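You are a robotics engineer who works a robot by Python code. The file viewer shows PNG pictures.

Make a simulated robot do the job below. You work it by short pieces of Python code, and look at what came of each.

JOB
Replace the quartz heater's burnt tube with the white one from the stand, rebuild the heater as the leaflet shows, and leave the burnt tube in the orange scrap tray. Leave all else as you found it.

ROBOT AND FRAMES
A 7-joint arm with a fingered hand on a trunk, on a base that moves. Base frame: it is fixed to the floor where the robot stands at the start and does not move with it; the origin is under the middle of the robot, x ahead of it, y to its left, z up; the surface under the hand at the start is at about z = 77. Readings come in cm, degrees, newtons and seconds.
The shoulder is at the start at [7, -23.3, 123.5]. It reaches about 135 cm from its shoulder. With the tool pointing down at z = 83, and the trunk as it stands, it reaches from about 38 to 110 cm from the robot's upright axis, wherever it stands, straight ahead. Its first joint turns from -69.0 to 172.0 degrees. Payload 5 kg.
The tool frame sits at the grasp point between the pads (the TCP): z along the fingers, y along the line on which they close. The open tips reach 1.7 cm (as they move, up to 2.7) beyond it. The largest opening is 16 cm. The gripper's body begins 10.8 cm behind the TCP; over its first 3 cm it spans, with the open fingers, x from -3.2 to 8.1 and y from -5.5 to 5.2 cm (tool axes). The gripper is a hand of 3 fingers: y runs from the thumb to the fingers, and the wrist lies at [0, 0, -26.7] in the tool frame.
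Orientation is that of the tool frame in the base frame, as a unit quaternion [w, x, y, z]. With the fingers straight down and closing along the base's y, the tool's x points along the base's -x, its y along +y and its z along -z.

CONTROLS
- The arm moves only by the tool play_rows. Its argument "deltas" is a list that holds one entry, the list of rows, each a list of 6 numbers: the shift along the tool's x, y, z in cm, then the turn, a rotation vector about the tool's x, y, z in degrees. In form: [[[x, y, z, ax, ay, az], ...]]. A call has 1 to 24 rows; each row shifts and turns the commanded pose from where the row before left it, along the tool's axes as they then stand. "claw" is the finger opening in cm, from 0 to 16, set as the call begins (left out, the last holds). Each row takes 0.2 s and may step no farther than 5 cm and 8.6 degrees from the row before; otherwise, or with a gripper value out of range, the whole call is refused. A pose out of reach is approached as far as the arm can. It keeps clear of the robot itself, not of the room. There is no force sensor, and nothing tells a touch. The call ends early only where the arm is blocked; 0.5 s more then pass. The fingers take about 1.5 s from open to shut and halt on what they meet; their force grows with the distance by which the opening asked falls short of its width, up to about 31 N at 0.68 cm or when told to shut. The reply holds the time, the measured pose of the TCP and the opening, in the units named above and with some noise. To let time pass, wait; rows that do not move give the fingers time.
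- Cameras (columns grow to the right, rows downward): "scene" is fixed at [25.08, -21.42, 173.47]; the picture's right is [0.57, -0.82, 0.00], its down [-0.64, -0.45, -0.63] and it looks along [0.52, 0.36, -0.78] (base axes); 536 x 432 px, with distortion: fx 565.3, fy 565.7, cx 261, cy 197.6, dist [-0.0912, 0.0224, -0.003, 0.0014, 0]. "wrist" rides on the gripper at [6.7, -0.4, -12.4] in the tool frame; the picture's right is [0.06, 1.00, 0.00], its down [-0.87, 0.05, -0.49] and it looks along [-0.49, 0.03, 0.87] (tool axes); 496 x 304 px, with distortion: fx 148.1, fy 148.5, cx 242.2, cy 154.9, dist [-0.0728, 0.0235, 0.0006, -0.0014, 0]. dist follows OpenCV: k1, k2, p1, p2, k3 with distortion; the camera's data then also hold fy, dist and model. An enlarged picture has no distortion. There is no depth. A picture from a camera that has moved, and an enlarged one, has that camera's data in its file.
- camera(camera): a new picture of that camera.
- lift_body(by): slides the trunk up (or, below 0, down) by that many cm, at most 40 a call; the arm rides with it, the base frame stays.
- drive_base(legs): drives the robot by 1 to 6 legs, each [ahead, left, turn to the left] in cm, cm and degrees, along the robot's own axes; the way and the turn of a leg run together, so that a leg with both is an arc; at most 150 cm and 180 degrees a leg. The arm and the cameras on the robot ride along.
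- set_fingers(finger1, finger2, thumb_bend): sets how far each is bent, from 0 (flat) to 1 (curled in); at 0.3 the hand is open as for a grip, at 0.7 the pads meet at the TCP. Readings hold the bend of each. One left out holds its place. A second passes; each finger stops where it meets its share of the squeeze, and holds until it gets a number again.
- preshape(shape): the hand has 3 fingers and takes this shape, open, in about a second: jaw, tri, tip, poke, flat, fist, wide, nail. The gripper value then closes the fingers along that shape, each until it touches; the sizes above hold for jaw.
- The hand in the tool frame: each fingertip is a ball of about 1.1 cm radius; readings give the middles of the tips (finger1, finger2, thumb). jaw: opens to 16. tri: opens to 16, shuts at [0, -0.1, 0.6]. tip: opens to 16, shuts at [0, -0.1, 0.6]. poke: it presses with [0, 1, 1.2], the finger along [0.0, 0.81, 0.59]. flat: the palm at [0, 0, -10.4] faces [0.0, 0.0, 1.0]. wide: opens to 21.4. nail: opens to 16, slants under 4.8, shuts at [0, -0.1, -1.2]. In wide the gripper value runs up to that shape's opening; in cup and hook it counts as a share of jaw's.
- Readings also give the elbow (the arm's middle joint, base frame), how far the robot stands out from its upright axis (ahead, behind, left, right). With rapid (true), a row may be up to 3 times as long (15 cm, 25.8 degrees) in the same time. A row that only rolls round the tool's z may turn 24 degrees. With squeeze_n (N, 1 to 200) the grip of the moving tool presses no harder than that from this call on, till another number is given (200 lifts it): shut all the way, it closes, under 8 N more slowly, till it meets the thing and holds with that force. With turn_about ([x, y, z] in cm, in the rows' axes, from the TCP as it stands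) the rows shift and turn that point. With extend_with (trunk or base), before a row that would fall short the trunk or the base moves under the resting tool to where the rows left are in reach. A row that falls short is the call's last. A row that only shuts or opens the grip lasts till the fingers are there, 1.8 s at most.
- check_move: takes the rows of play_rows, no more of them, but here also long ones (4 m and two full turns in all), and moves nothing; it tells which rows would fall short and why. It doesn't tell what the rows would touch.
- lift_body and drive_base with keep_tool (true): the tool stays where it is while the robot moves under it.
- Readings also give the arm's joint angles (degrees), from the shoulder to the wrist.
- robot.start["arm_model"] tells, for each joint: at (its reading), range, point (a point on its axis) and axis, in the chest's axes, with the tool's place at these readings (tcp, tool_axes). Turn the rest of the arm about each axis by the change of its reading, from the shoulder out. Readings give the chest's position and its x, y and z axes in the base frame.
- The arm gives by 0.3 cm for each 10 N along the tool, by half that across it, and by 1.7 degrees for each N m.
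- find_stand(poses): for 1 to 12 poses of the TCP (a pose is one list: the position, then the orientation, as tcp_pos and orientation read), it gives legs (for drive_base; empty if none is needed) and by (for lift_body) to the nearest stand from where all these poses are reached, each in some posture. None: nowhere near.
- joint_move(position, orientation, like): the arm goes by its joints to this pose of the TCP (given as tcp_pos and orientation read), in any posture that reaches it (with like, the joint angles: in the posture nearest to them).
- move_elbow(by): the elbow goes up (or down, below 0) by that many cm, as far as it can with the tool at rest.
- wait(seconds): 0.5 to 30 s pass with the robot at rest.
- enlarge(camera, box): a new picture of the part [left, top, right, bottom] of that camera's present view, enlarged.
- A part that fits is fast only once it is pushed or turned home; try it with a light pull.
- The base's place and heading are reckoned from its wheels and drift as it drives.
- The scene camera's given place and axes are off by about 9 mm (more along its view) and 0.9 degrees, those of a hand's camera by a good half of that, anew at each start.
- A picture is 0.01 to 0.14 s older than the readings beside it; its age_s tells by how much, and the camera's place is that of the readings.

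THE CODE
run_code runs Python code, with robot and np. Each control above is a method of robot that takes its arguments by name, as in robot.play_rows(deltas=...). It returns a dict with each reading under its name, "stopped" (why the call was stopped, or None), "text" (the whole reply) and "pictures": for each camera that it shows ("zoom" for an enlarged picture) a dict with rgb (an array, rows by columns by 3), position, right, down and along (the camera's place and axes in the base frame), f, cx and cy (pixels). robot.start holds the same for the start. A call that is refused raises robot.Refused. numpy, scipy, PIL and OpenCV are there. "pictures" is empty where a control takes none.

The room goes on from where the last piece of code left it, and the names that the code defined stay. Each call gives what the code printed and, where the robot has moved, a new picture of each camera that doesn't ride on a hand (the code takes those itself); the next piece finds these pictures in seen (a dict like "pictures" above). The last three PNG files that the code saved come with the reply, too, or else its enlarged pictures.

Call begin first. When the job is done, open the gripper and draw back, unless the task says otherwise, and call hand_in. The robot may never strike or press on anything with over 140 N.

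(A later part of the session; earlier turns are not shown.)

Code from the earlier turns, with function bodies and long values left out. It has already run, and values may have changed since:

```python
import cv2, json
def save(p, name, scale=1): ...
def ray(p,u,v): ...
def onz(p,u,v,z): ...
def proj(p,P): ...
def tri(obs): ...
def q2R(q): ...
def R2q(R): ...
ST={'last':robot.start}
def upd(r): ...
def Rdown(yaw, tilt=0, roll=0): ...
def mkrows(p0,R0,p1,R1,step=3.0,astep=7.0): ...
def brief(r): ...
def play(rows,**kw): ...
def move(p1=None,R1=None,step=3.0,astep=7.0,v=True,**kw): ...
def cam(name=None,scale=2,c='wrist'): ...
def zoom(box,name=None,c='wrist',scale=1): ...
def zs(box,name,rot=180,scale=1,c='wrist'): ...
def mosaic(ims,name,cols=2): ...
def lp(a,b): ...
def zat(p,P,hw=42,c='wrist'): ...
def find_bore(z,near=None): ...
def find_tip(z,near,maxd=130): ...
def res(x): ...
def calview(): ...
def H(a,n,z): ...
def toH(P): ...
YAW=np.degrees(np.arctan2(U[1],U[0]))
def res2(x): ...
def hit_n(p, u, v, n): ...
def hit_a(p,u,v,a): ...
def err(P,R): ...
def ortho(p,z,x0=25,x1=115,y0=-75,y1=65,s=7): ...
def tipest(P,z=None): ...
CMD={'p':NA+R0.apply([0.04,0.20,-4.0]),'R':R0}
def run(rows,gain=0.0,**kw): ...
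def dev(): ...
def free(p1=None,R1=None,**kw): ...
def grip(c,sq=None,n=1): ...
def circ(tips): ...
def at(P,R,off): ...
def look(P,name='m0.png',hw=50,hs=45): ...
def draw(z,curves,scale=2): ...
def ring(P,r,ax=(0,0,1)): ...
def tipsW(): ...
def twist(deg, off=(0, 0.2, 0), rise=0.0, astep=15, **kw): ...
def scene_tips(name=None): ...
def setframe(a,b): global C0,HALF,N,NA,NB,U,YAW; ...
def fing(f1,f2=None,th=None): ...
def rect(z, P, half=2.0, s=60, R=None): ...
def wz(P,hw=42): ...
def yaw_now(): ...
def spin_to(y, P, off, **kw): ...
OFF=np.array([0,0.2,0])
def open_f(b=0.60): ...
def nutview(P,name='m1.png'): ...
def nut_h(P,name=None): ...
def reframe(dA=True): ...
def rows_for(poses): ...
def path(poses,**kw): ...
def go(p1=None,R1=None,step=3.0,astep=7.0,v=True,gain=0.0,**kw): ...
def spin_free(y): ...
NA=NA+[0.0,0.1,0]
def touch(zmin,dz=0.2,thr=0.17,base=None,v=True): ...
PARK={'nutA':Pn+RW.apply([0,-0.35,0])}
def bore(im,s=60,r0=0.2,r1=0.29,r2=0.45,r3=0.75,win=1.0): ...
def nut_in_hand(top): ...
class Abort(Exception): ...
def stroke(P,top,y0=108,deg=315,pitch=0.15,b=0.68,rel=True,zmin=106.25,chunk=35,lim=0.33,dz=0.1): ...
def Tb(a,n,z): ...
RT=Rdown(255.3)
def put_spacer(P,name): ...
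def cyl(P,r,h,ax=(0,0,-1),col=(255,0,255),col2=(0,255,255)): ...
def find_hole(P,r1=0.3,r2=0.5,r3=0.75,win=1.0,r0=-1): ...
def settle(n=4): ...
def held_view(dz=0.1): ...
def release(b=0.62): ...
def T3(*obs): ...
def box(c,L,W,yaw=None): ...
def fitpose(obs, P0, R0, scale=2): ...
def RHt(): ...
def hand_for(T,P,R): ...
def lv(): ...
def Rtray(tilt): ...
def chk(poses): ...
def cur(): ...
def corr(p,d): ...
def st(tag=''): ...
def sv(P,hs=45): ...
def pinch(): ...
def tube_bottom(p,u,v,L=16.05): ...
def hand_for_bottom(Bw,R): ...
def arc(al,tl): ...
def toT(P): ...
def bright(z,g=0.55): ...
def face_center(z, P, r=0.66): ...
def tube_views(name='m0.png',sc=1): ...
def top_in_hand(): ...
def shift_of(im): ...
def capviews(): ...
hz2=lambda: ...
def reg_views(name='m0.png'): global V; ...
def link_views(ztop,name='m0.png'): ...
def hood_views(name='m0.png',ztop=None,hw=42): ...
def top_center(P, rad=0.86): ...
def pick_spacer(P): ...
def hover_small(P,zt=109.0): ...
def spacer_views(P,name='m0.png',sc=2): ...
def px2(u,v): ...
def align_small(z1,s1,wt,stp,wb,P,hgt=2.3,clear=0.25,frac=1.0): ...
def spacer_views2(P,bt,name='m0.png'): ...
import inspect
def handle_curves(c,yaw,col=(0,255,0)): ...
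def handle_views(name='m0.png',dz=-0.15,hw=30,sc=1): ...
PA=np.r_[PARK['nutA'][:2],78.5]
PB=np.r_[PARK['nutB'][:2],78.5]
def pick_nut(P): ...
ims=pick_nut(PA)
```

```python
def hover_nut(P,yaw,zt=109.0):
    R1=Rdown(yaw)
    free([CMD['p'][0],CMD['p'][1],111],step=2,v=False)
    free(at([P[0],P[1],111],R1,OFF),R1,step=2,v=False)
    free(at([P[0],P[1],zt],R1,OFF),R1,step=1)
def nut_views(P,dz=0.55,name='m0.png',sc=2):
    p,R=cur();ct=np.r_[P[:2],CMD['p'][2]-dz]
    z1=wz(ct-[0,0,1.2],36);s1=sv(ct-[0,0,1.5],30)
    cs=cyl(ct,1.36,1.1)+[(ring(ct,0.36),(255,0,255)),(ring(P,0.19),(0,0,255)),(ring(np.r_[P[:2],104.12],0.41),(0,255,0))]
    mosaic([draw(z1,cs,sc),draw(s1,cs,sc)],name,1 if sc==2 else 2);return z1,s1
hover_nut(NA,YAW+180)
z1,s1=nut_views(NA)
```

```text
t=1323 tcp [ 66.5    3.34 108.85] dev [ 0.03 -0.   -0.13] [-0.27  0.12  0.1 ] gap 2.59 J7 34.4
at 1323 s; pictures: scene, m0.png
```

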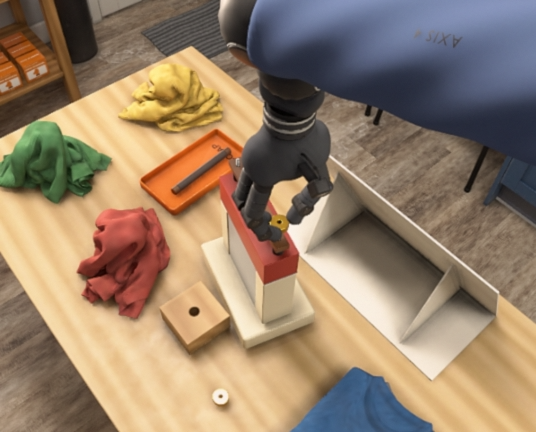

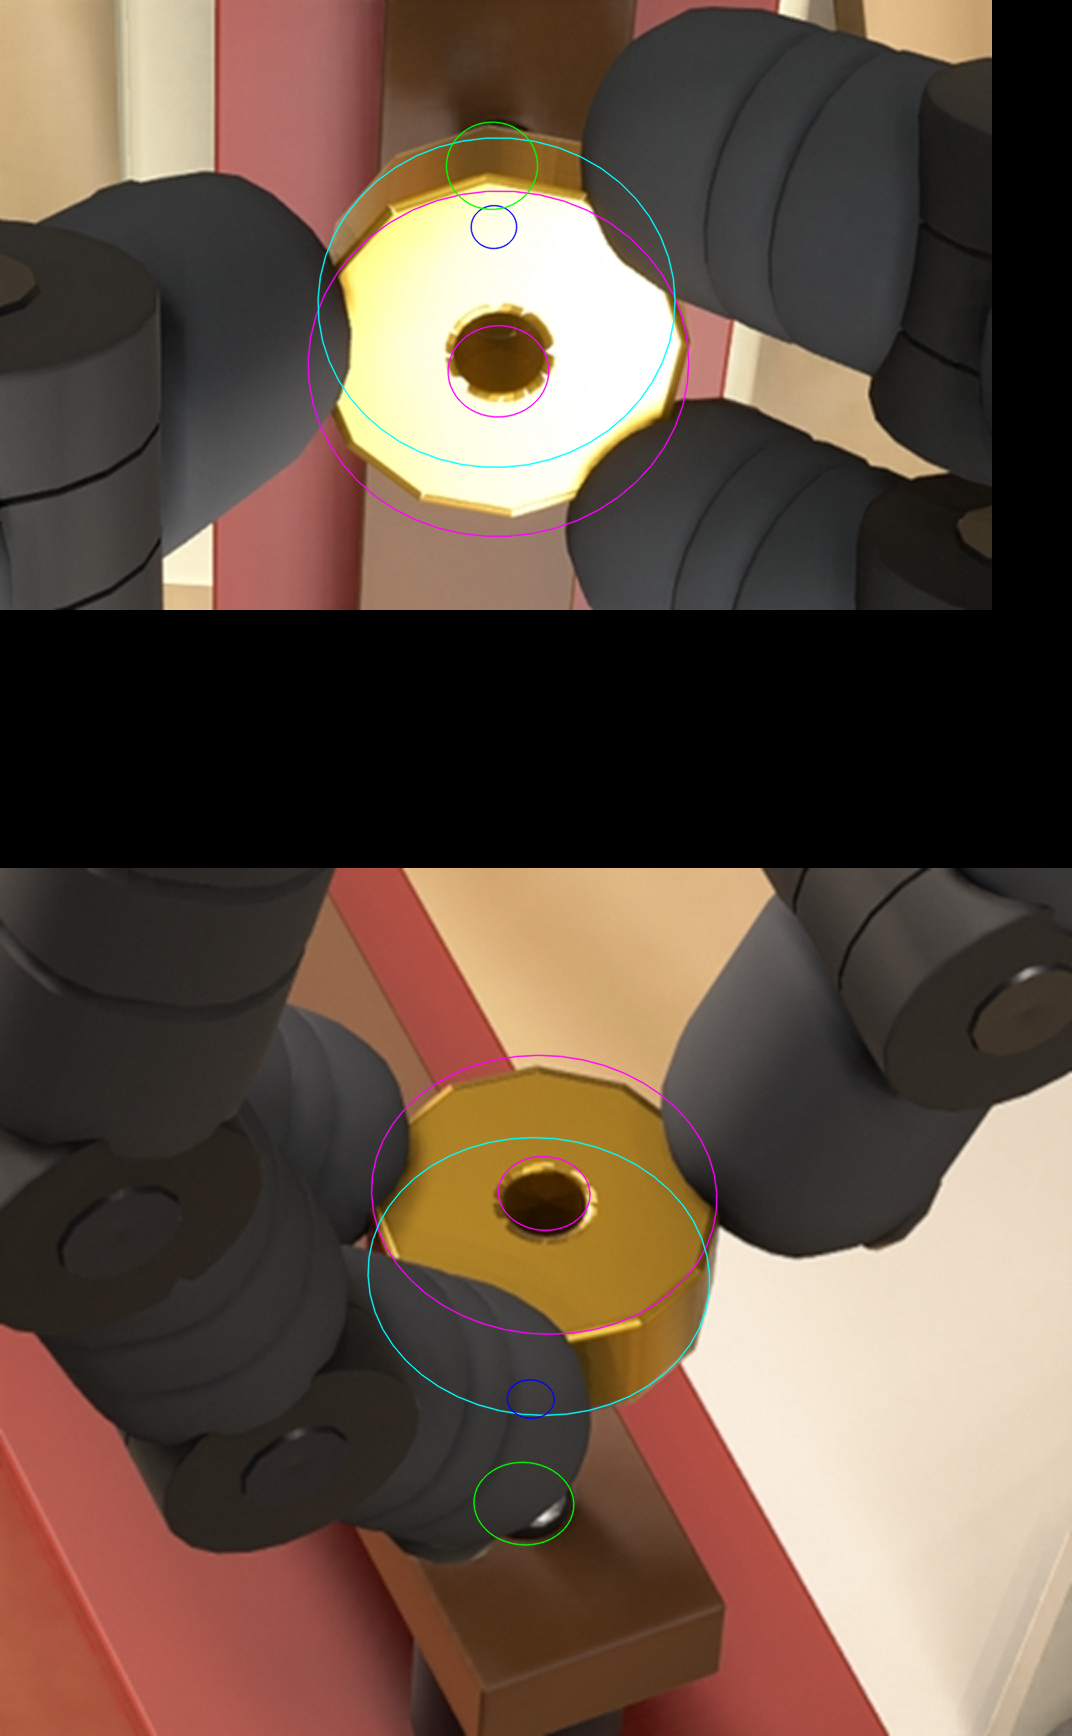

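```python
top,e=T3((z1,500,353),(s1,545,333));print(toH(top),e,toH(CMD['p']))
nt=CMD['R'].inv().apply(top-CMD['p']);print(nt)
go(at(NA+[0,0,1.54+0.3],CMD['R'],nt),step=0.3)
z1,s1=nut_views(NA,dz=nt[2])
```

```text
[ -7.9   -0.02 108.43] [0.03, 0.03] [ -7.79   0.2  108.98]
[0.11 0.22 0.54]
 t=1324 tcp [ 66.63   3.47 107.94] dev [ 0.08  0.04 -0.06] [-0.27  0.12  0.1 ] gap 2.59 J7 34.6
at 1324 s; pictures: scene, m0.png
```

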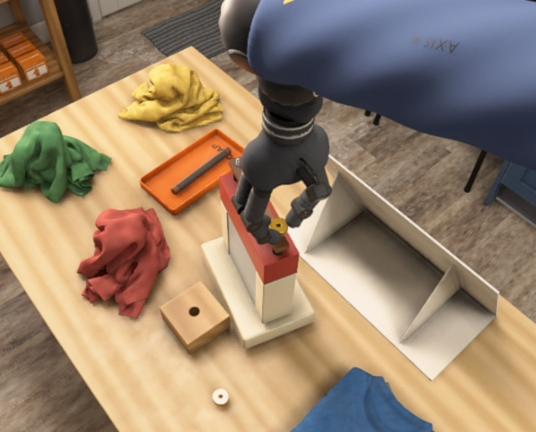

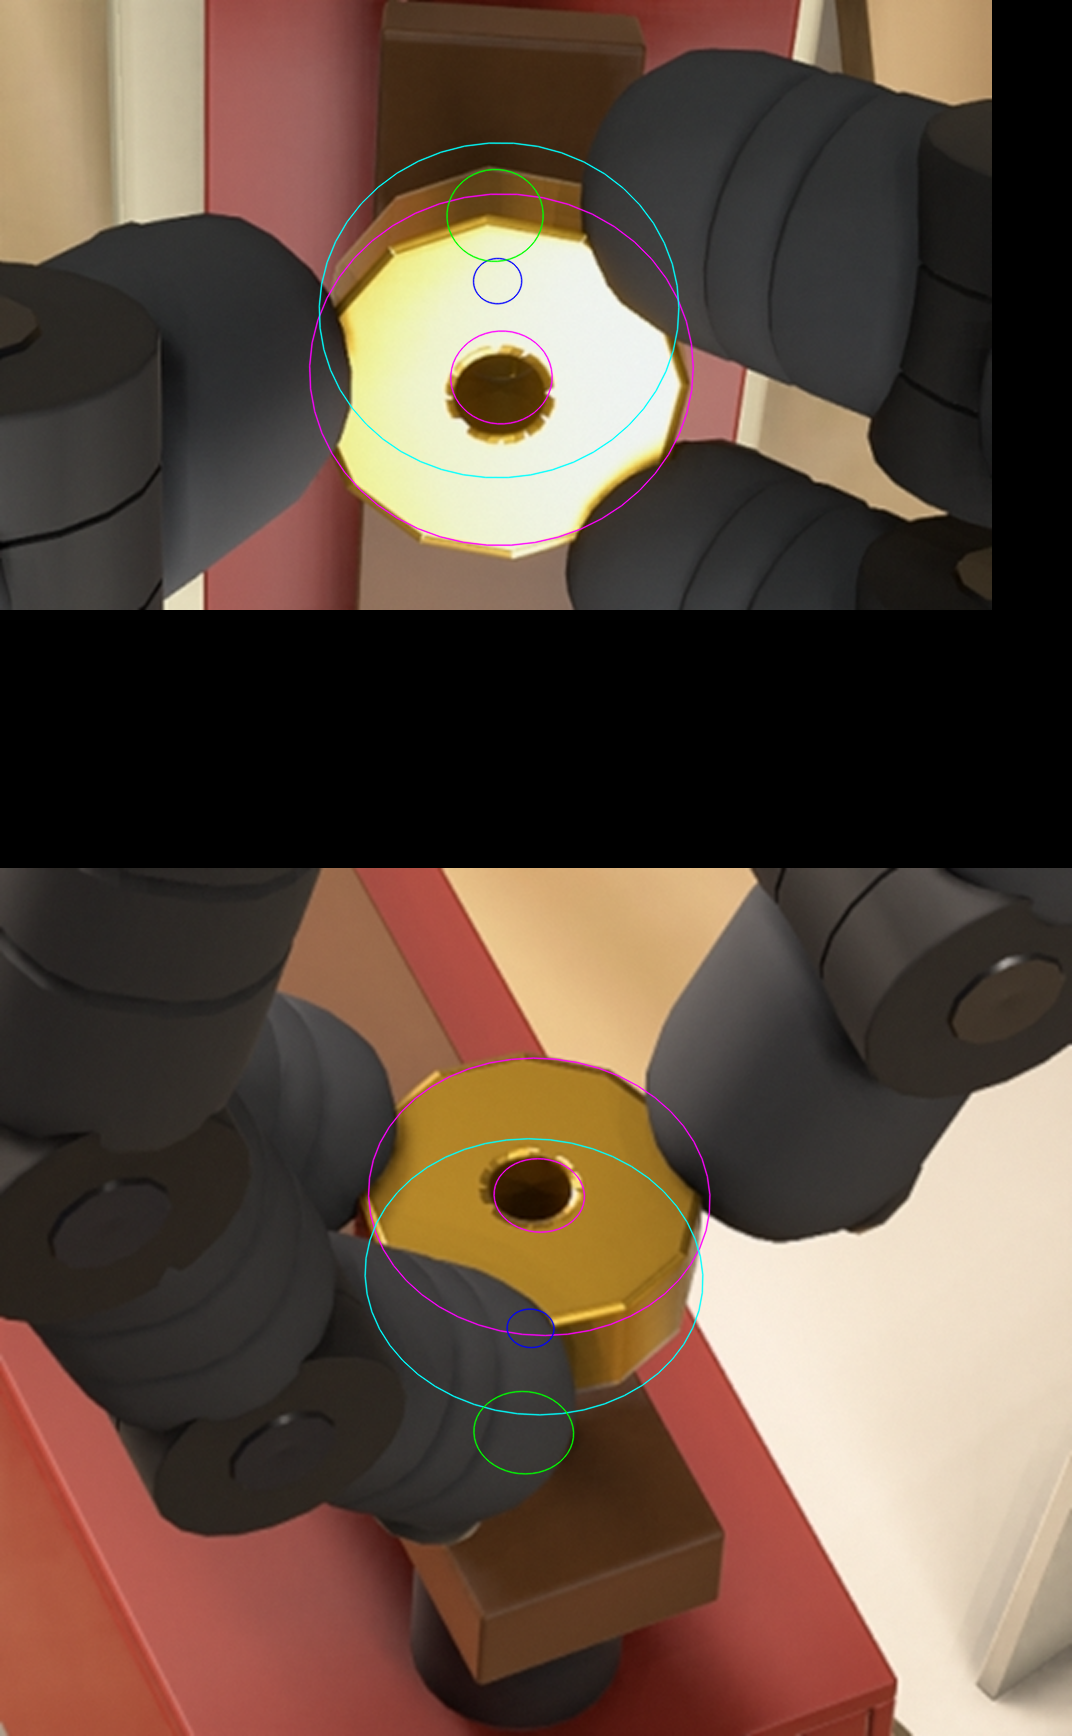

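```python
top,e=T3((z1,500,394),(s1,532,319));print(toH(top),e,toH(CMD['p']))
d=(NA-top);d[2]=0
go(CMD['p']+0.65*d-[0,0,0.15],step=0.1)
ims=[held_view(-0.55)]
for k in range(3):
    go(CMD['p']-[0,0,0.25],step=0.1);print(ST['last']['fingertips'])
    ims.append(held_view(-0.55))
mosaic(ims,'m1.png',2)
z1,s1=nut_views(NA,dz=nt[2],sc=1)
```

```text
[ -7.65  -0.   107.39] [0.01, 0.01] [ -7.68   0.22 108.  ]
 t=1325 tcp [ 66.53   3.42 107.87] dev [0.03 0.07 0.02] [-0.27  0.12  0.1 ] gap 2.59 J7 34.7 
 t=1326 tcp [ 66.56   3.47 107.55] dev [ 0.06  0.12 -0.05] [-0.27  0.12  0.1 ] gap 2.58 J7 34.7 
[[1.51, 1.84, 0.64], [-1.45, 1.99, 0.8], [-0.07, -2.07, 0.52]]
 t=1326 tcp [ 66.56   3.38 107.26] dev [ 0.06  0.03 -0.09] [-0.27  0.12  0.1 ] gap 2.58 J7 34.8 
[[1.51, 1.84, 0.64], [-1.45, 1.99, 0.8], [-0.07, -2.07, 0.52]]
 t=1328 tcp [ 66.4    3.37 107.07] dev [-0.1   0.02 -0.03] [-0.27  0.12  0.1 ] gap 2.58 J7 34.9 
[[1.51, 1.84, 0.64], [-1.45, 1.99, 0.8], [-0.07, -2.07, 0.52]]
at 1328 s; pictures: scene, m1.png, m0.png
```

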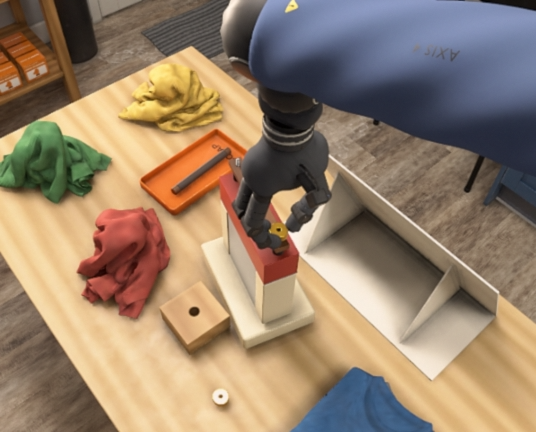

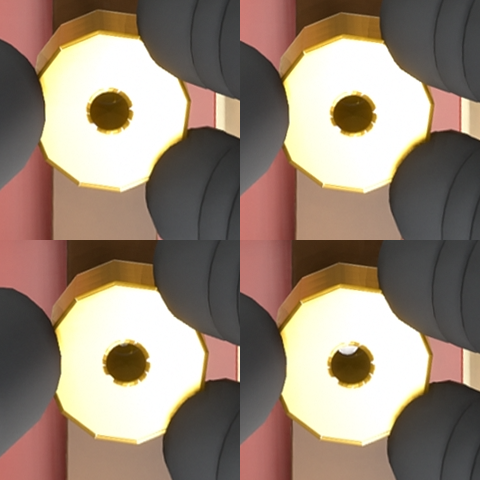

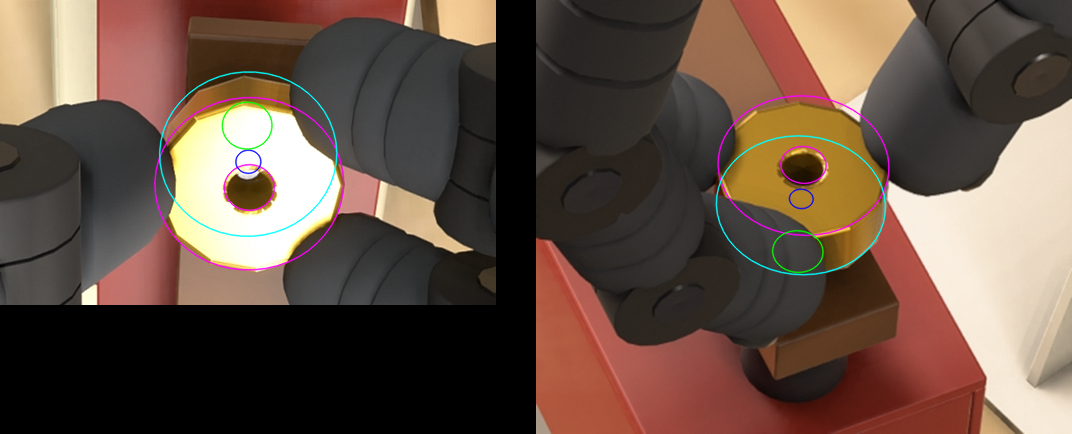

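```python
IM=[]
go([CMD['p'][0],CMD['p'][1],106.68],step=0.1);print(ST['last']['fingertips']);IM.append(held_view(-0.55))
offn=np.array([0.04,0.2,0])
for i in range(4):
    r=twist(-32,offn,rise=-0.02,astep=7)
    c,sco,im=nut_in_hand(106.15);IM.append(im);print(i,c,round(sco,2),r['fingertips'],dev())
    if np.linalg.norm(c-OFF[:2])>0.4: break
open_f();IM.append(held_view(-0.55))
go(CMD['p']+[0,0,1.0],step=0.5)
mosaic(IM,'m1.png',3)
h,lat,sco,im=nut_h(NA);print(h,lat,sco)
mosaic([im],'m0.png',1)
```

```text
t=1329 tcp [ 66.52   3.25 106.81] dev [ 0.02 -0.1   0.13] [-0.22  0.02  0.1 ] gap 2.59 J7 35.0 
[[1.51, 1.84, 0.64], [-1.45, 1.99, 0.8], [-0.07, -2.07, 0.52]]
0 [0.08 0.28] 0.94 [[1.54, 1.94, 0.81], [-1.45, 1.99, 0.8], [0.0, -1.86, 0.57]] (array([-0.08, -0.05,  0.16]), array([-0.13,  0.22, -0.08]))
1 [-0.03  0.22] 0.56 [[1.46, 1.79, 0.81], [-1.45, 1.99, 0.8], [0.03, -2.03, 0.59]] (array([-0.14,  0.03,  0.22]), array([0.28, 0.25, 0.05]))
2 [-0.03  0.17] 0.62 [[1.46, 1.79, 0.81], [-1.51, 1.9, 0.78], [0.03, -2.03, 0.59]] (array([-0.07,  0.21,  0.07]), array([-0.32,  0.03, -0.13]))
3 [0.12 0.22] 0.7 [[1.46, 1.79, 0.81], [-1.51, 1.9, 0.78], [0.03, -2.03, 0.59]] (array([-0.07,  0.17,  0.07]), array([0.08, 0.28, 0.37]))
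 t=1336 tcp [ 66.13   3.37 107.61] dev [-0.01  0.07  0.01] [-0.15  0.16  0.21] gap 4.9 J7 160.9 
0.24000000000000007 0.20000000000000007 0.15727305869485964
at 1336 s; pictures: scene, m1.png, m0.png
```

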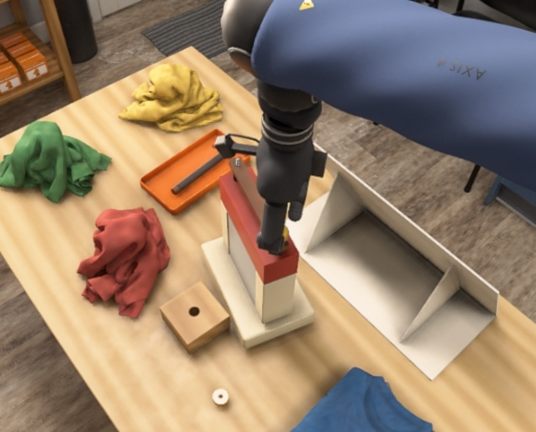

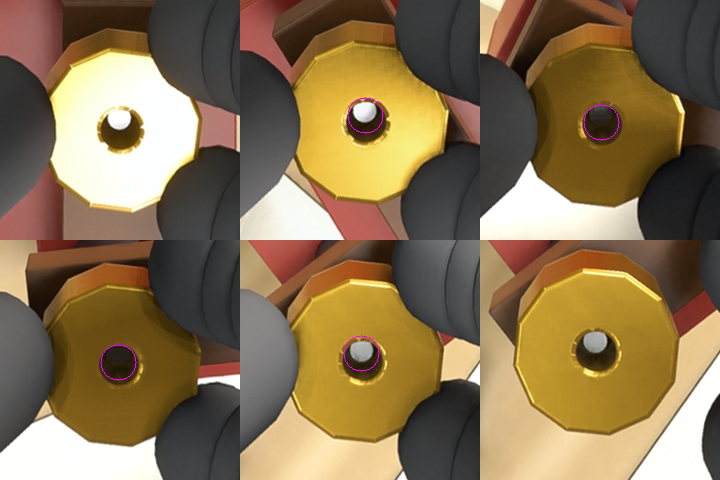

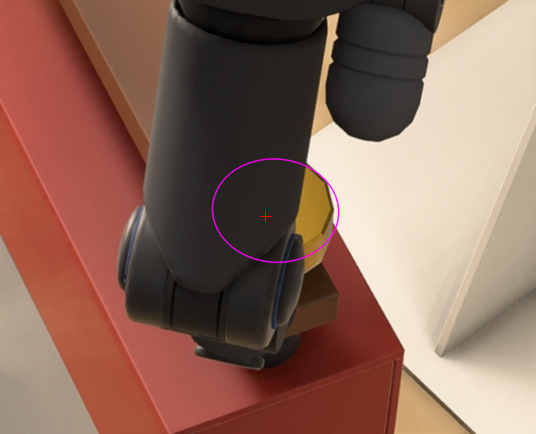

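```python
def rewind(P,y0=423,z=107.8):
    go([CMD['p'][0],CMD['p'][1],z],v=False,step=0.8);spin_free(y0)
    free(at([P[0],P[1],z],Rdown(y0),OFF),Rdown(y0),v=False)
rewind(NA)
h,lat,sco,im0=nut_h(NA);print(h,lat,sco)
IM=[]
try:
    stroke(NA,106.15,y0=423,deg=-315,pitch=0.15,lim=0.42,dz=0.3)
except Abort as e: print('abort',e)
rewind(NA)
h,lat,sco,im=nut_h(NA);print(h,lat,sco)
mosaic(IM,'m1.png',3);mosaic([im0,im],'m0.png',2)
```

```text
0.44000000000000017 0.040000000000000036 0.9418165989553106
before [0.2 0.2] 1.01
fing [0.66, 0.65, 0.67] [[1.59, 1.79, 0.66], [-1.57, 2.03, 0.77], [-0.03, -2.12, 0.61]] gap 2.68 dev [-0.1   0.02  0.09] (array([-0.12,  0.21]), np.float64(1.2293107331460558))
   0 [0.08 0.22] 0.69 [ 1.67  2.   -1.9 ] [ 0.03 -0.02 -0.09]
   1 [0.1  0.32] 0.69 [ 1.67  2.   -1.9 ] [ 0.09  0.03 -0.04]
   2 [0.08 0.2 ] 0.67 [ 1.67  2.   -2.03] [ 0.06 -0.03  0.03]
   3 [0.22 0.37] 0.89 [ 1.9   2.   -2.03] [ 0.21 -0.04 -0.05]
   4 [0.07 0.1 ] 0.99 [ 1.9   2.   -2.03] [-0.03 -0.17 -0.11]
   5 [0.15 0.23] 1.0 [ 1.9   2.   -2.03] [-0.1  -0.16 -0.14]
   6 [0.05 0.28] 0.64 [ 1.9   1.93 -1.99] [-0.09 -0.12 -0.13]
   7 [-0.07  0.2 ] 0.65 [ 1.69  1.93 -1.99] [-0.12 -0.1  -0.09]
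   8 [0.   0.38] 0.77 [ 1.69  1.93 -1.99] [-0.2  -0.05 -0.04]
0.3800000000000001 0.040000000000000036 0.9420100283409636
at 1363 s; pictures: scene, m1.png, m0.png
```

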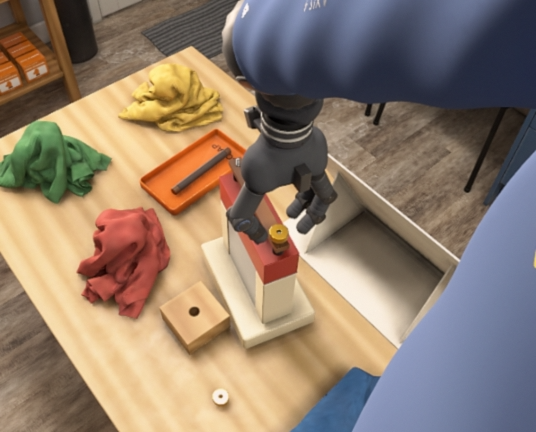

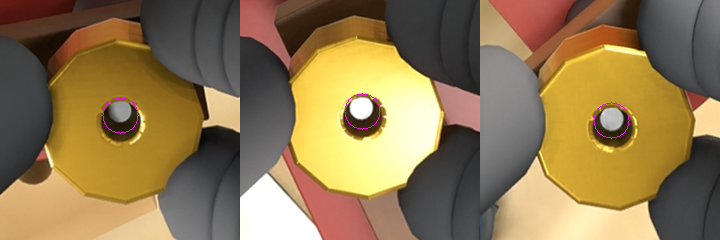

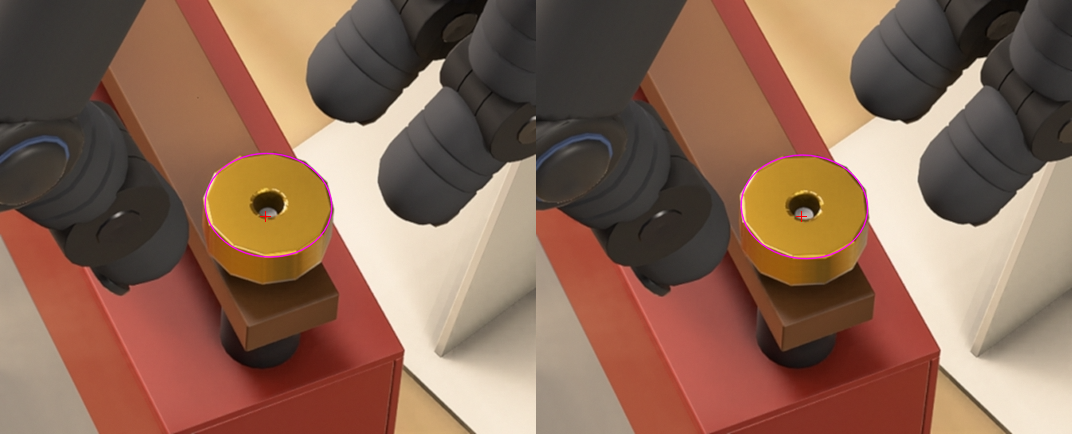

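```python
def scene_raw(): return cam(c='scene')['rgb']
def set_ref():
    global REF
    REF=np.mean([scene_raw().astype('float32') for _ in range(2)],0).astype('float32')
CORN=[(204,247),(245,345),(311,316)]
def heater_shift(r=7,s=5):
    im=scene_raw().astype('float32');out=[]
    for (u,v) in CORN:
        T=cv2.resize(REF[v-r:v+r+1,u-r:u+r+1],None,fx=4,fy=4,interpolation=cv2.INTER_CUBIC)
        S=cv2.resize(im[v-r-s:v+r+s+1,u-r-s:u+r+s+1],None,fx=4,fy=4,interpolation=cv2.INTER_CUBIC)
        m=cv2.matchTemplate(S,T,cv2.TM_CCOEFF_NORMED);i,j=np.unravel_index(m.argmax(),m.shape)
        out.append((j/4-s,i/4-s,m.max()))
    return np.array(out)
def phase12(im,c):
    # phase (deg, mod 30) of the nut's outline in the tool-frame top view
    g=cv2.GaussianBlur(im.astype('float32'),(0,0),0.8)
    cx,cy=120+(c[1]-OFF[1])*60,120-(c[0]-OFF[0])*60
    hsv=cv2.cvtColor(im,cv2.COLOR_RGB2HSV)
    return None
def stroke2(P,top,y0=423,deg=-315,zt=106.35,drop=0.1,b=0.68,chunk=35,lim=0.42,every=3,rel=True):
    open_f()
    if abs(yaw_now()-y0)>5: rewind(P,y0)
    free(at([P[0],P[1],zt+0.4],Rdown(y0),OFF),Rdown(y0),v=False,step=1.5)
    go(at([P[0],P[1],zt],Rdown(y0),OFF),v=False)
    c,sco,im=nut_in_hand(top);print('before',c,round(sco,2))
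    if np.linalg.norm(c-OFF[:2])>0.38 or sco<0.25: IM.append(im);raise Abort('not centred')
    fing(b);n=int(round(abs(deg)/chunk))
    if every==1: IM.append(nut_in_hand(top)[2])
    for i in range(n):
        r=twist(deg/n,OFF,rise=-drop/n,astep=7)
        c,sco,im=nut_in_hand(top);T=np.array(r['fingertips'])[:,1];d,dr=dev();hs=heater_shift()
        mv=max([np.hypot(a,b_) for a,b_,q in hs if q>0.85]+[0])
        print('  ',i,c,round(sco,2),T,d,'dyaw %.2f'%dr[2],'heater %.2f'%mv,hs[:,2])
        if i%every==every-1: IM.append(im)
        if np.linalg.norm(c-OFF[:2])>lim or sco<0.2 or np.abs(d).max()>0.4 or r['stopped'] or mv>1.2:
            IM.append(im);open_f();raise Abort('drift')
    if rel: open_f()
set_ref();print(heater_shift())
IM=[];hs_=[]
try:
    for k in range(1):
        stroke2(NA,105.95,zt=106.36,drop=0.1)
        rewind(NA)
        h,lat,sco,im=nut_h(NA);print('height',h,lat,sco);hs_.append(im)
except Abort as e: print('abort',e)
mosaic(IM,'m1.png',3);mosaic(hs_,'m0.png',2)
```

```text
[[0. 0. 1.]
 [0. 0. 1.]
 [0. 0. 1.]]
before [0.05 0.27] 0.99
fing [0.65, 0.65, 0.67] [[1.51, 1.91, 0.82], [-1.48, 2.04, 0.73], [0.0, -2.07, 0.74]] gap 2.8 dev [-0.09  0.01 -0.04] (array([-0.06,  0.23]), np.float64(1.200351940865482))
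   0 [0.08 0.3 ] 0.72 [ 1.87  1.79 -2.05] [-0.09  0.07 -0.02] dyaw 0.04 heater 0.00 [1. 1. 1.]
   1 [0.13 0.38] 0.68 [ 1.87  1.79 -2.05] [-0.01  0.11 -0.  ] dyaw 0.03 heater 0.00 [1. 1. 1.]
   2 [0.17 0.15] 0.69 [ 1.87  1.79 -2.05] [-0.04  0.02  0.06] dyaw 0.08 heater 0.00 [1. 1. 1.]
   3 [0.05 0.27] 0.91 [ 1.87  1.9  -2.05] [0.1  0.02 0.06] dyaw -0.07 heater 0.25 [1.   0.99 1.  ]
   4 [0.   0.35] 1.01 [ 1.94  1.9  -1.96] [ 0.14 -0.01  0.07] dyaw 0.10 heater 0.25 [1.   0.99 1.  ]
   5 [0.13 0.27] 1.07 [ 1.94  1.9  -1.96] [ 0.05 -0.08 -0.08] dyaw -0.10 heater 0.25 [1.   0.99 0.99]
   6 [0.13 0.2 ] 0.67 [ 1.94  1.9  -1.96] [ 0.03 -0.01  0.03] dyaw -0.16 heater 0.25 [1.   0.99 0.99]
   7 [0.15 0.2 ] 0.65 [ 1.94  1.9  -1.96] [ 0.09 -0.03 -0.  ] dyaw 0.08 heater 0.25 [1.   0.99 0.99]
   8 [0.08 0.1 ] 0.87 [ 1.94  1.84 -1.96] [0.04 0.03 0.06] dyaw -0.32 heater 0.35 [1.   0.99 0.99]
height 0.28 0.040000000000000036 0.9446789925753385
at 1384 s; pictures: scene, m1.png, m0.png
```

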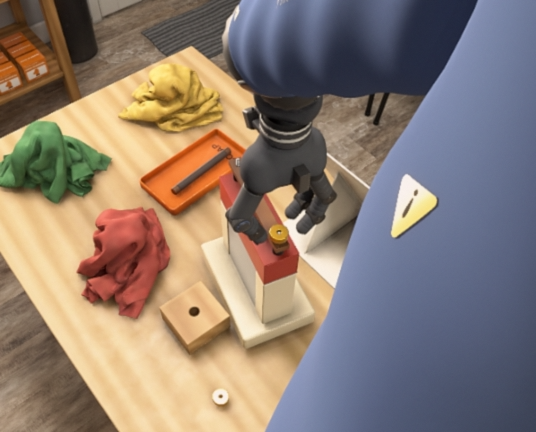

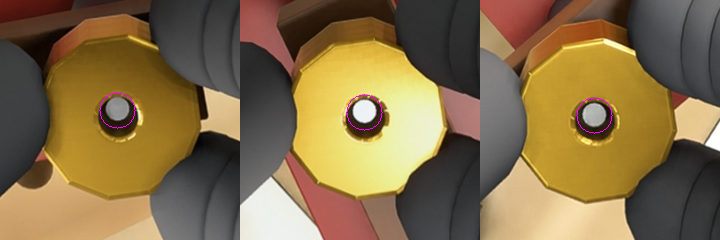

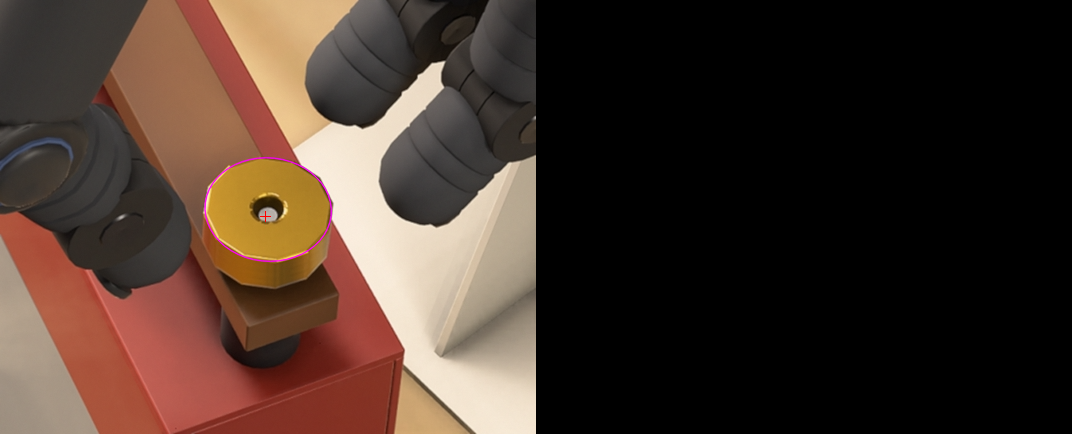

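```python
IM=[];hs_=[]
try:
    for k in range(1):
        stroke2(NA,105.85,zt=106.3,drop=0.05)
        rewind(NA)
        h,lat,sco,im=nut_h(NA);print('height',h,lat,sco);hs_.append(im)
except Abort as e: print('abort',e)
mosaic(IM,'m1.png',3);mosaic(hs_,'m0.png',2)
print(ST['last']['elbow'] if 'elbow' in ST['last'] else ST['last'].keys())
```

```text
before [0.   0.08] 1.06
fing [0.65, 0.65, 0.67] [[1.52, 1.98, 0.73], [-1.5, 2.05, 0.67], [-0.06, -2.03, 0.68]] gap 2.81 dev [-0.05  0.18  0.04] (array([-0.03,  0.27]), np.float64(1.2047764691955574))
   0 [0.07 0.08] 0.82 [ 1.79  1.77 -2.15] [ 0.05  0.01 -0.12] dyaw 0.27 heater 0.00 [1. 1. 1.]
   1 [0.1  0.22] 0.75 [ 1.79  1.9  -2.15] [ 0.07  0.15 -0.02] dyaw -0.08 heater 0.00 [1. 1. 1.]
   2 [0.08 0.05] 0.84 [ 1.79  1.9  -1.92] [ 0.03  0.07 -0.12] dyaw -0.27 heater 0.00 [1. 1. 1.]
   3 [0.22 0.38] 1.05 [ 1.79  1.9  -1.92] [ 0.12  0.17 -0.01] dyaw 0.11 heater 0.25 [1. 1. 1.]
   4 [-0.02  0.1 ] 1.06 [ 1.79  1.9  -1.92] [ 0.05 -0.    0.03] dyaw -0.14 heater 0.25 [1.   0.99 1.  ]
   5 [0.2  0.23] 1.1 [ 1.93  1.9  -1.92] [ 0.11  0.05 -0.11] dyaw -0.19 heater 0.25 [1.   0.99 0.99]
   6 [0.2  0.13] 0.72 [ 1.74  1.9  -1.92] [ 0.11  0.08 -0.  ] dyaw -0.14 heater 0.25 [1.   0.99 0.99]
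   7 [-0.05  0.3 ] 0.7 [ 1.83  1.9  -1.92] [-0.07  0.   -0.07] dyaw -0.16 heater 0.35 [1.   0.99 0.99]
   8 [-0.03  0.27] 0.94 [ 1.82  1.9  -1.92] [-0.02  0.1  -0.01] dyaw 0.01 heater 0.35 [1.   0.99 0.99]
height 0.20000000000000004 0.040000000000000036 0.9382608061812086
[40.13, -24.23, 168.97]
at 1406 s; pictures: scene, m1.png, m0.png
```

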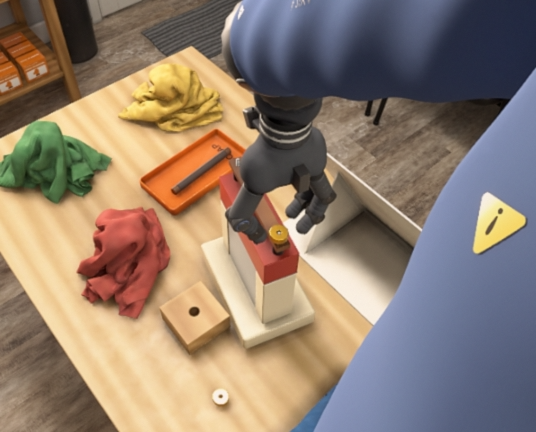

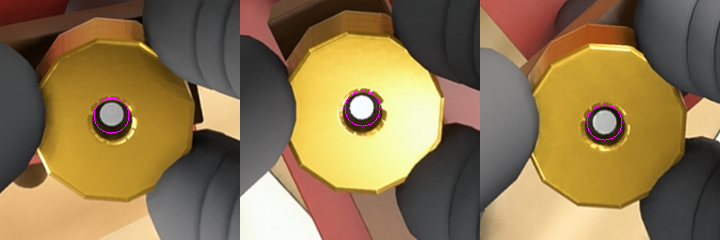

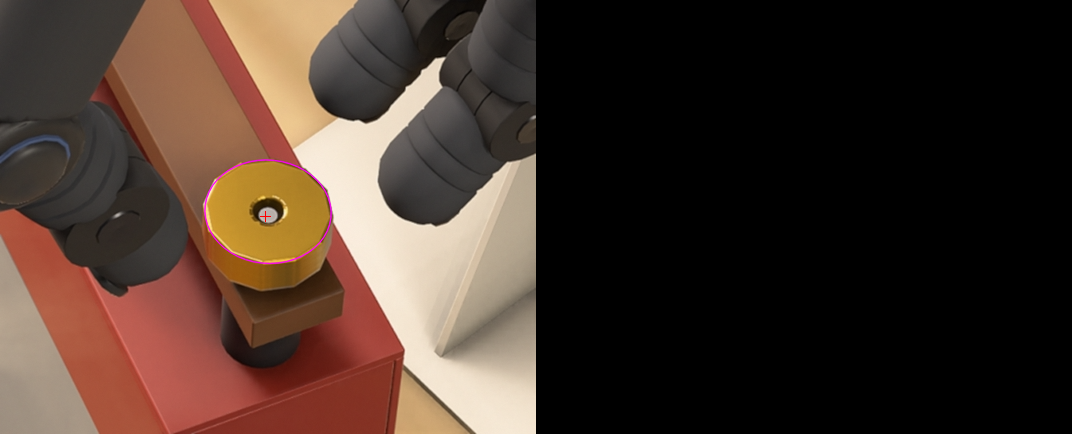

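```python
def phase12(im,c=None):
    g=cv2.GaussianBlur(im.astype('float32'),(0,0),1.0)
    gx=cv2.Sobel(g,cv2.CV_32F,1,0);gy=cv2.Sobel(g,cv2.CV_32F,0,1)
    G=np.sqrt(np.sqrt((gx**2+gy**2).sum(2)))
    best=(-1,)
    for r in (1.32,1.35,1.38,1.41):
        for ph in np.arange(0,30,1.5):
            a=np.radians(ph+30*np.arange(12));K=np.zeros((181,181),'uint8')
            cv2.polylines(K,[np.round((90+60*r*np.c_[np.cos(a),np.sin(a)])*16).astype('int32')],True,255,1,cv2.LINE_AA,4)
            K=K.astype('float32');m=cv2.matchTemplate(G,K/K.sum(),cv2.TM_CCORR);i,j=np.unravel_index(m.argmax(),m.shape)
            if m.max()>best[0]: best=(float(m.max()),ph,r,(j+90-120)/60,(i+90-120)/60)
    return best
for im in IM: print(np.round(phase12(im),2))
def stroke2(P,top,y0=423,deg=-315,zt=106.35,drop=0.1,b=0.68,chunk=35,lim=0.42,every=3,rel=True,slipstop=None):
    open_f()
    if abs(yaw_now()-y0)>5: rewind(P,y0)
    free(at([P[0],P[1],zt+0.4],Rdown(y0),OFF),Rdown(y0),v=False,step=1.5)
    go(at([P[0],P[1],zt],Rdown(y0),OFF),v=False)
    c,sco,im=nut_in_hand(top);print('before',c,round(sco,2),np.round(phase12(im),2))
    if np.linalg.norm(c-OFF[:2])>0.38 or sco<0.25: IM.append(im);raise Abort('not centred')
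    fing(b);n=int(round(abs(deg)/chunk))
    im=nut_in_hand(top)[2];ph0=phase12(im)[1];print('phase',ph0);slips=0
    if every==1: IM.append(im)
    for i in range(n):
        r=twist(deg/n,OFF,rise=-drop/n,astep=7)
        c,sco,im=nut_in_hand(top);T=np.array(r['fingertips'])[:,1];d,dr=dev();hs=heater_shift();pp=phase12(im)
        dp=(pp[1]-ph0+15)%30-15;ph0=pp[1]
        mv=max([np.hypot(a,b_) for a,b_,q in hs if q>0.85]+[0])
        print('  ',i,'yaw %.0f'%yaw_now(),c,T,d,'dyaw %.2f'%dr[2],'heater %.2f'%mv,hs[:,2].min().round(2),'ph %.1f d %.1f'%(pp[1],dp))
        if i%every==every-1: IM.append(im)
        if np.linalg.norm(c-OFF[:2])>lim or sco<0.2 or np.abs(d).max()>0.4 or r['stopped'] or mv>1.2:
            IM.append(im);open_f();raise Abort('drift')
        slips=slips+1 if abs(dp)>=5 else 0
        if slipstop and slips>=slipstop: IM.append(im);open_f();raise Abort('slip')
    if rel: open_f()
IM=[];hs_=[]
try:
    stroke2(NA,105.78,zt=106.3,drop=0.03,chunk=21,slipstop=2)
except Abort as e: print('abort',e)
rewind(NA)
h,lat,sco,im=nut_h(NA);print('height',h,lat,sco);hs_.append(im)
mosaic(IM,'m1.png',3);mosaic(hs_,'m0.png',2)
```

```text
[11.32 19.5   1.38 -0.12  0.  ]
[15.91 19.5   1.32  0.03 -0.13]
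[13.61 21.    1.38  0.08  0.13]
before [0.05 0.17] 1.16 [19.83  4.5   1.32 -0.03  0.02]
fing [0.65, 0.66, 0.67] [[1.52, 1.96, 0.75], [-1.54, 1.94, 0.71], [0.06, -2.13, 0.56]] gap 2.8 dev [-0.1   0.08  0.01] (array([0. , 0.2]), np.float64(1.2272197633029203))
phase 3.0
   0 yaw 402 [0.13 0.2 ] [ 1.79  1.74 -2.13] [-0.    0.11 -0.02] dyaw 0.08 heater 0.00 1.0 ph 3.0 d 0.0
   1 yaw 381 [0.27 0.33] [ 1.79  1.74 -2.13] [-0.07  0.12 -0.05] dyaw -0.03 heater 0.00 1.0 ph 3.0 d 0.0
   2 yaw 360 [0.2  0.17] [ 1.79  1.74 -2.13] [-0.07  0.02 -0.01] dyaw 0.10 heater 0.00 1.0 ph 3.0 d 0.0
   3 yaw 339 [0.18 0.18] [ 1.79  1.74 -2.13] [ 0.01  0.02 -0.03] dyaw 0.25 heater 0.00 1.0 ph 3.0 d 0.0
   4 yaw 318 [0.1  0.18] [ 1.79  1.8  -2.13] [ 0.06 -0.02 -0.02] dyaw 0.26 heater 0.25 1.0 ph 0.0 d -3.0
   5 yaw 297 [0.05 0.17] [ 1.79  1.8  -2.13] [ 0.07 -0.01 -0.01] dyaw 0.06 heater 0.25 0.99 ph 3.0 d 3.0
   6 yaw 276 [0.07 0.18] [ 1.87  1.8  -2.13] [ 0.04  0.05 -0.15] dyaw -0.01 heater 0.25 0.99 ph 3.0 d 0.0
   7 yaw 255 [0.05 0.1 ] [ 1.87  1.8  -2.01] [ 0.09  0.03 -0.03] dyaw 0.03 heater 0.25 0.99 ph 1.5 d -1.5
   8 yaw 234 [0.03 0.15] [ 1.87  1.86 -2.01] [ 0.1   0.06 -0.06] dyaw -0.17 heater 0.25 0.99 ph 1.5 d 0.0
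   9 yaw 213 [0.1 0.3] [ 1.87  1.86 -2.01] [ 0.09 -0.05 -0.06] dyaw -0.13 heater 0.25 0.99 ph 1.5 d 0.0
   10 yaw 192 [0.17 0.15] [ 1.87  1.78 -2.01] [ 0.12 -0.02 -0.08] dyaw -0.08 heater 0.25 0.99 ph 1.5 d 0.0
   11 yaw 171 [0.03 0.2 ] [ 1.87  1.78 -2.01] [-0.   -0.02 -0.06] dyaw -0.19 heater 0.25 0.99 ph 1.5 d 0.0
   12 yaw 150 [-0.08  0.18] [ 1.87  1.78 -2.01] [-0.07  0.08 -0.03] dyaw -0.14 heater 0.25 0.99 ph 1.5 d 0.0
   13 yaw 129 [0.08 0.25] [ 1.87  1.78 -2.01] [-0.09 -0.05 -0.04] dyaw 0.06 heater 0.25 0.99 ph 3.0 d 1.5
   14 yaw 108 [0.15 0.17] [ 1.87  1.78 -2.01] [ 0.03 -0.11 -0.04] dyaw 0.13 heater 0.25 0.99 ph 3.0 d 0.0
height 0.12000000000000002 0.040000000000000036 0.9439988333090272
at 1431 s; pictures: scene, m1.png, m0.png
```

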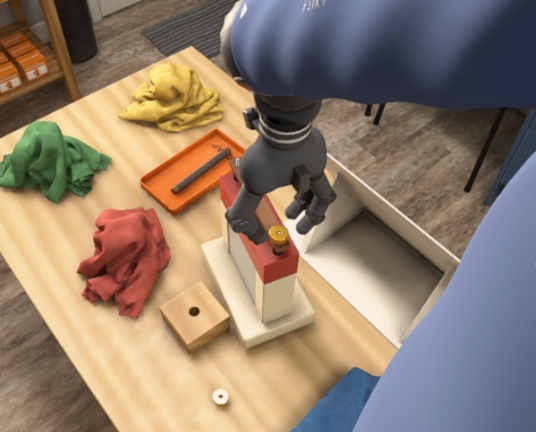

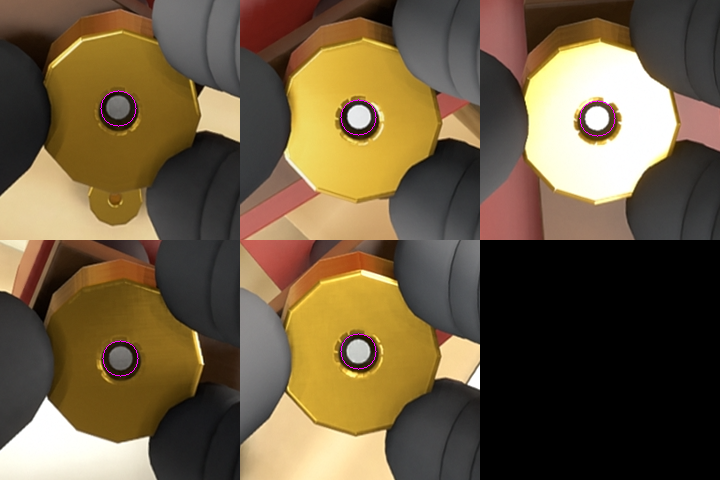

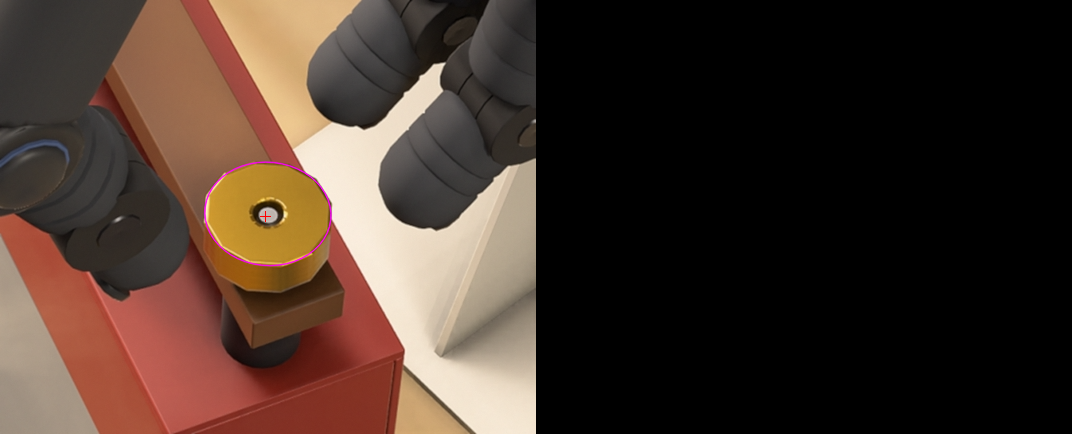

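```python
IM=[];hs_=[]
try:
    stroke2(NA,105.7,zt=106.28,drop=0.02,chunk=10.5,slipstop=2,every=5)
except Abort as e: print('abort',e)
rewind(NA)
h,lat,sco,im=nut_h(NA);print('height',h,lat,sco);hs_.append(im)
mosaic(IM,'m1.png',3);mosaic(hs_,'m0.png',2)
```

```text
before [0.17 0.08] 1.13 [18.72 16.5   1.38 -0.15 -0.15]
fing [0.65, 0.65, 0.67] [[1.48, 2.02, 0.9], [-1.52, 2.02, 0.68], [0.05, -1.94, 0.64]] gap 2.86 dev [-0.16  0.15  0.05] (array([-0.02,  0.32]), np.float64(1.1645543713436437))
phase 16.5
   0 yaw 412 [0.07 0.57] [ 1.92  1.82 -1.94] [-0.16  0.13  0.  ] dyaw 0.08 heater 0.00 1.0 ph 12.0 d -4.5
   1 yaw 402 [0.17 0.33] [ 1.92  1.82 -1.94] [-0.15  0.04 -0.12] dyaw -0.05 heater 0.00 1.0 ph 12.0 d 0.0
   2 yaw 391 [0.13 0.3 ] [ 1.92  1.82 -1.94] [-0.07  0.08  0.02] dyaw 0.31 heater 0.00 1.0 ph 10.5 d -1.5
   3 yaw 381 [0.18 0.32] [ 1.92  1.82 -1.94] [-0.07  0.07  0.06] dyaw -0.01 heater 0.00 1.0 ph 9.0 d -1.5
   4 yaw 370 [0.17 0.25] [ 1.92  1.82 -1.94] [-0.1   0.01  0.  ] dyaw 0.29 heater 0.00 1.0 ph 9.0 d 0.0
   5 yaw 360 [0.13 0.08] [ 1.92  1.82 -1.94] [-0.09  0.02  0.  ] dyaw 0.01 heater 0.00 1.0 ph 7.5 d -1.5
   6 yaw 349 [0.12 0.23] [ 1.92  1.82 -1.94] [-0.05 -0.    0.09] dyaw 0.53 heater 0.00 1.0 ph 9.0 d 1.5
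   7 yaw 339 [0.1  0.23] [ 1.92  1.82 -1.94] [-0.    0.12 -0.04] dyaw 0.16 heater 0.00 1.0 ph 7.5 d -1.5
   8 yaw 328 [0.18 0.27] [ 1.92  1.82 -2.01] [0.01 0.13 0.02] dyaw 0.30 heater 0.25 1.0 ph 4.5 d -3.0
   9 yaw 318 [0.2  0.25] [ 1.92  1.82 -2.01] [-0.02  0.13  0.01] dyaw 0.54 heater 0.25 1.0 ph 3.0 d -1.5
   10 yaw 307 [0.12 0.23] [ 1.92  1.82 -2.01] [-0.01  0.15  0.05] dyaw 0.41 heater 0.25 0.99 ph 3.0 d 0.0
   11 yaw 297 [0.23 0.32] [ 1.92  1.82 -2.01] [ 0.06  0.13 -0.03] dyaw 0.34 heater 0.25 0.99 ph 1.5 d -1.5
   12 yaw 286 [0.1  0.38] [ 1.65  2.   -2.01] [ 0.14  0.01 -0.03] dyaw 0.09 heater 0.25 0.99 ph 19.5 d -12.0
   13 yaw 276 [0.02 0.12] [ 1.65  2.   -2.01] [ 0.08 -0.11 -0.01] dyaw 0.17 heater 0.25 0.99 ph 15.0 d -4.5
   14 yaw 265 [-0.05  0.4 ] [ 1.65  2.   -2.01] [ 0.04 -0.11 -0.02] dyaw 0.54 heater 0.25 0.99 ph 15.0 d 0.0
   15 yaw 255 [0.05 0.18] [ 1.65  2.   -2.01] [-0.05 -0.08 -0.05] dyaw 0.47 heater 0.25 0.99 ph 13.5 d -1.5
   16 yaw 244 [0.05 0.18] [ 1.86  2.   -2.01] [-0.06 -0.08 -0.02] dyaw 0.35 heater 0.25 0.99 ph 9.0 d -4.5
   17 yaw 234 [-0.02  0.22] [ 1.86  1.94 -2.01] [ 0.   -0.04 -0.02] dyaw 0.27 heater 0.25 0.99 ph 28.5 d -10.5
   18 yaw 223 [-0.02  0.25] [ 1.74  2.04 -2.01] [-0.08 -0.04  0.1 ] dyaw 0.71 heater 0.25 0.99 ph 18.0 d -10.5
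abort slip
height 0.08000000000000004 0.040000000000000036 0.9395708655670705
at 1454 s; pictures: scene, m1.png, m0.png
```

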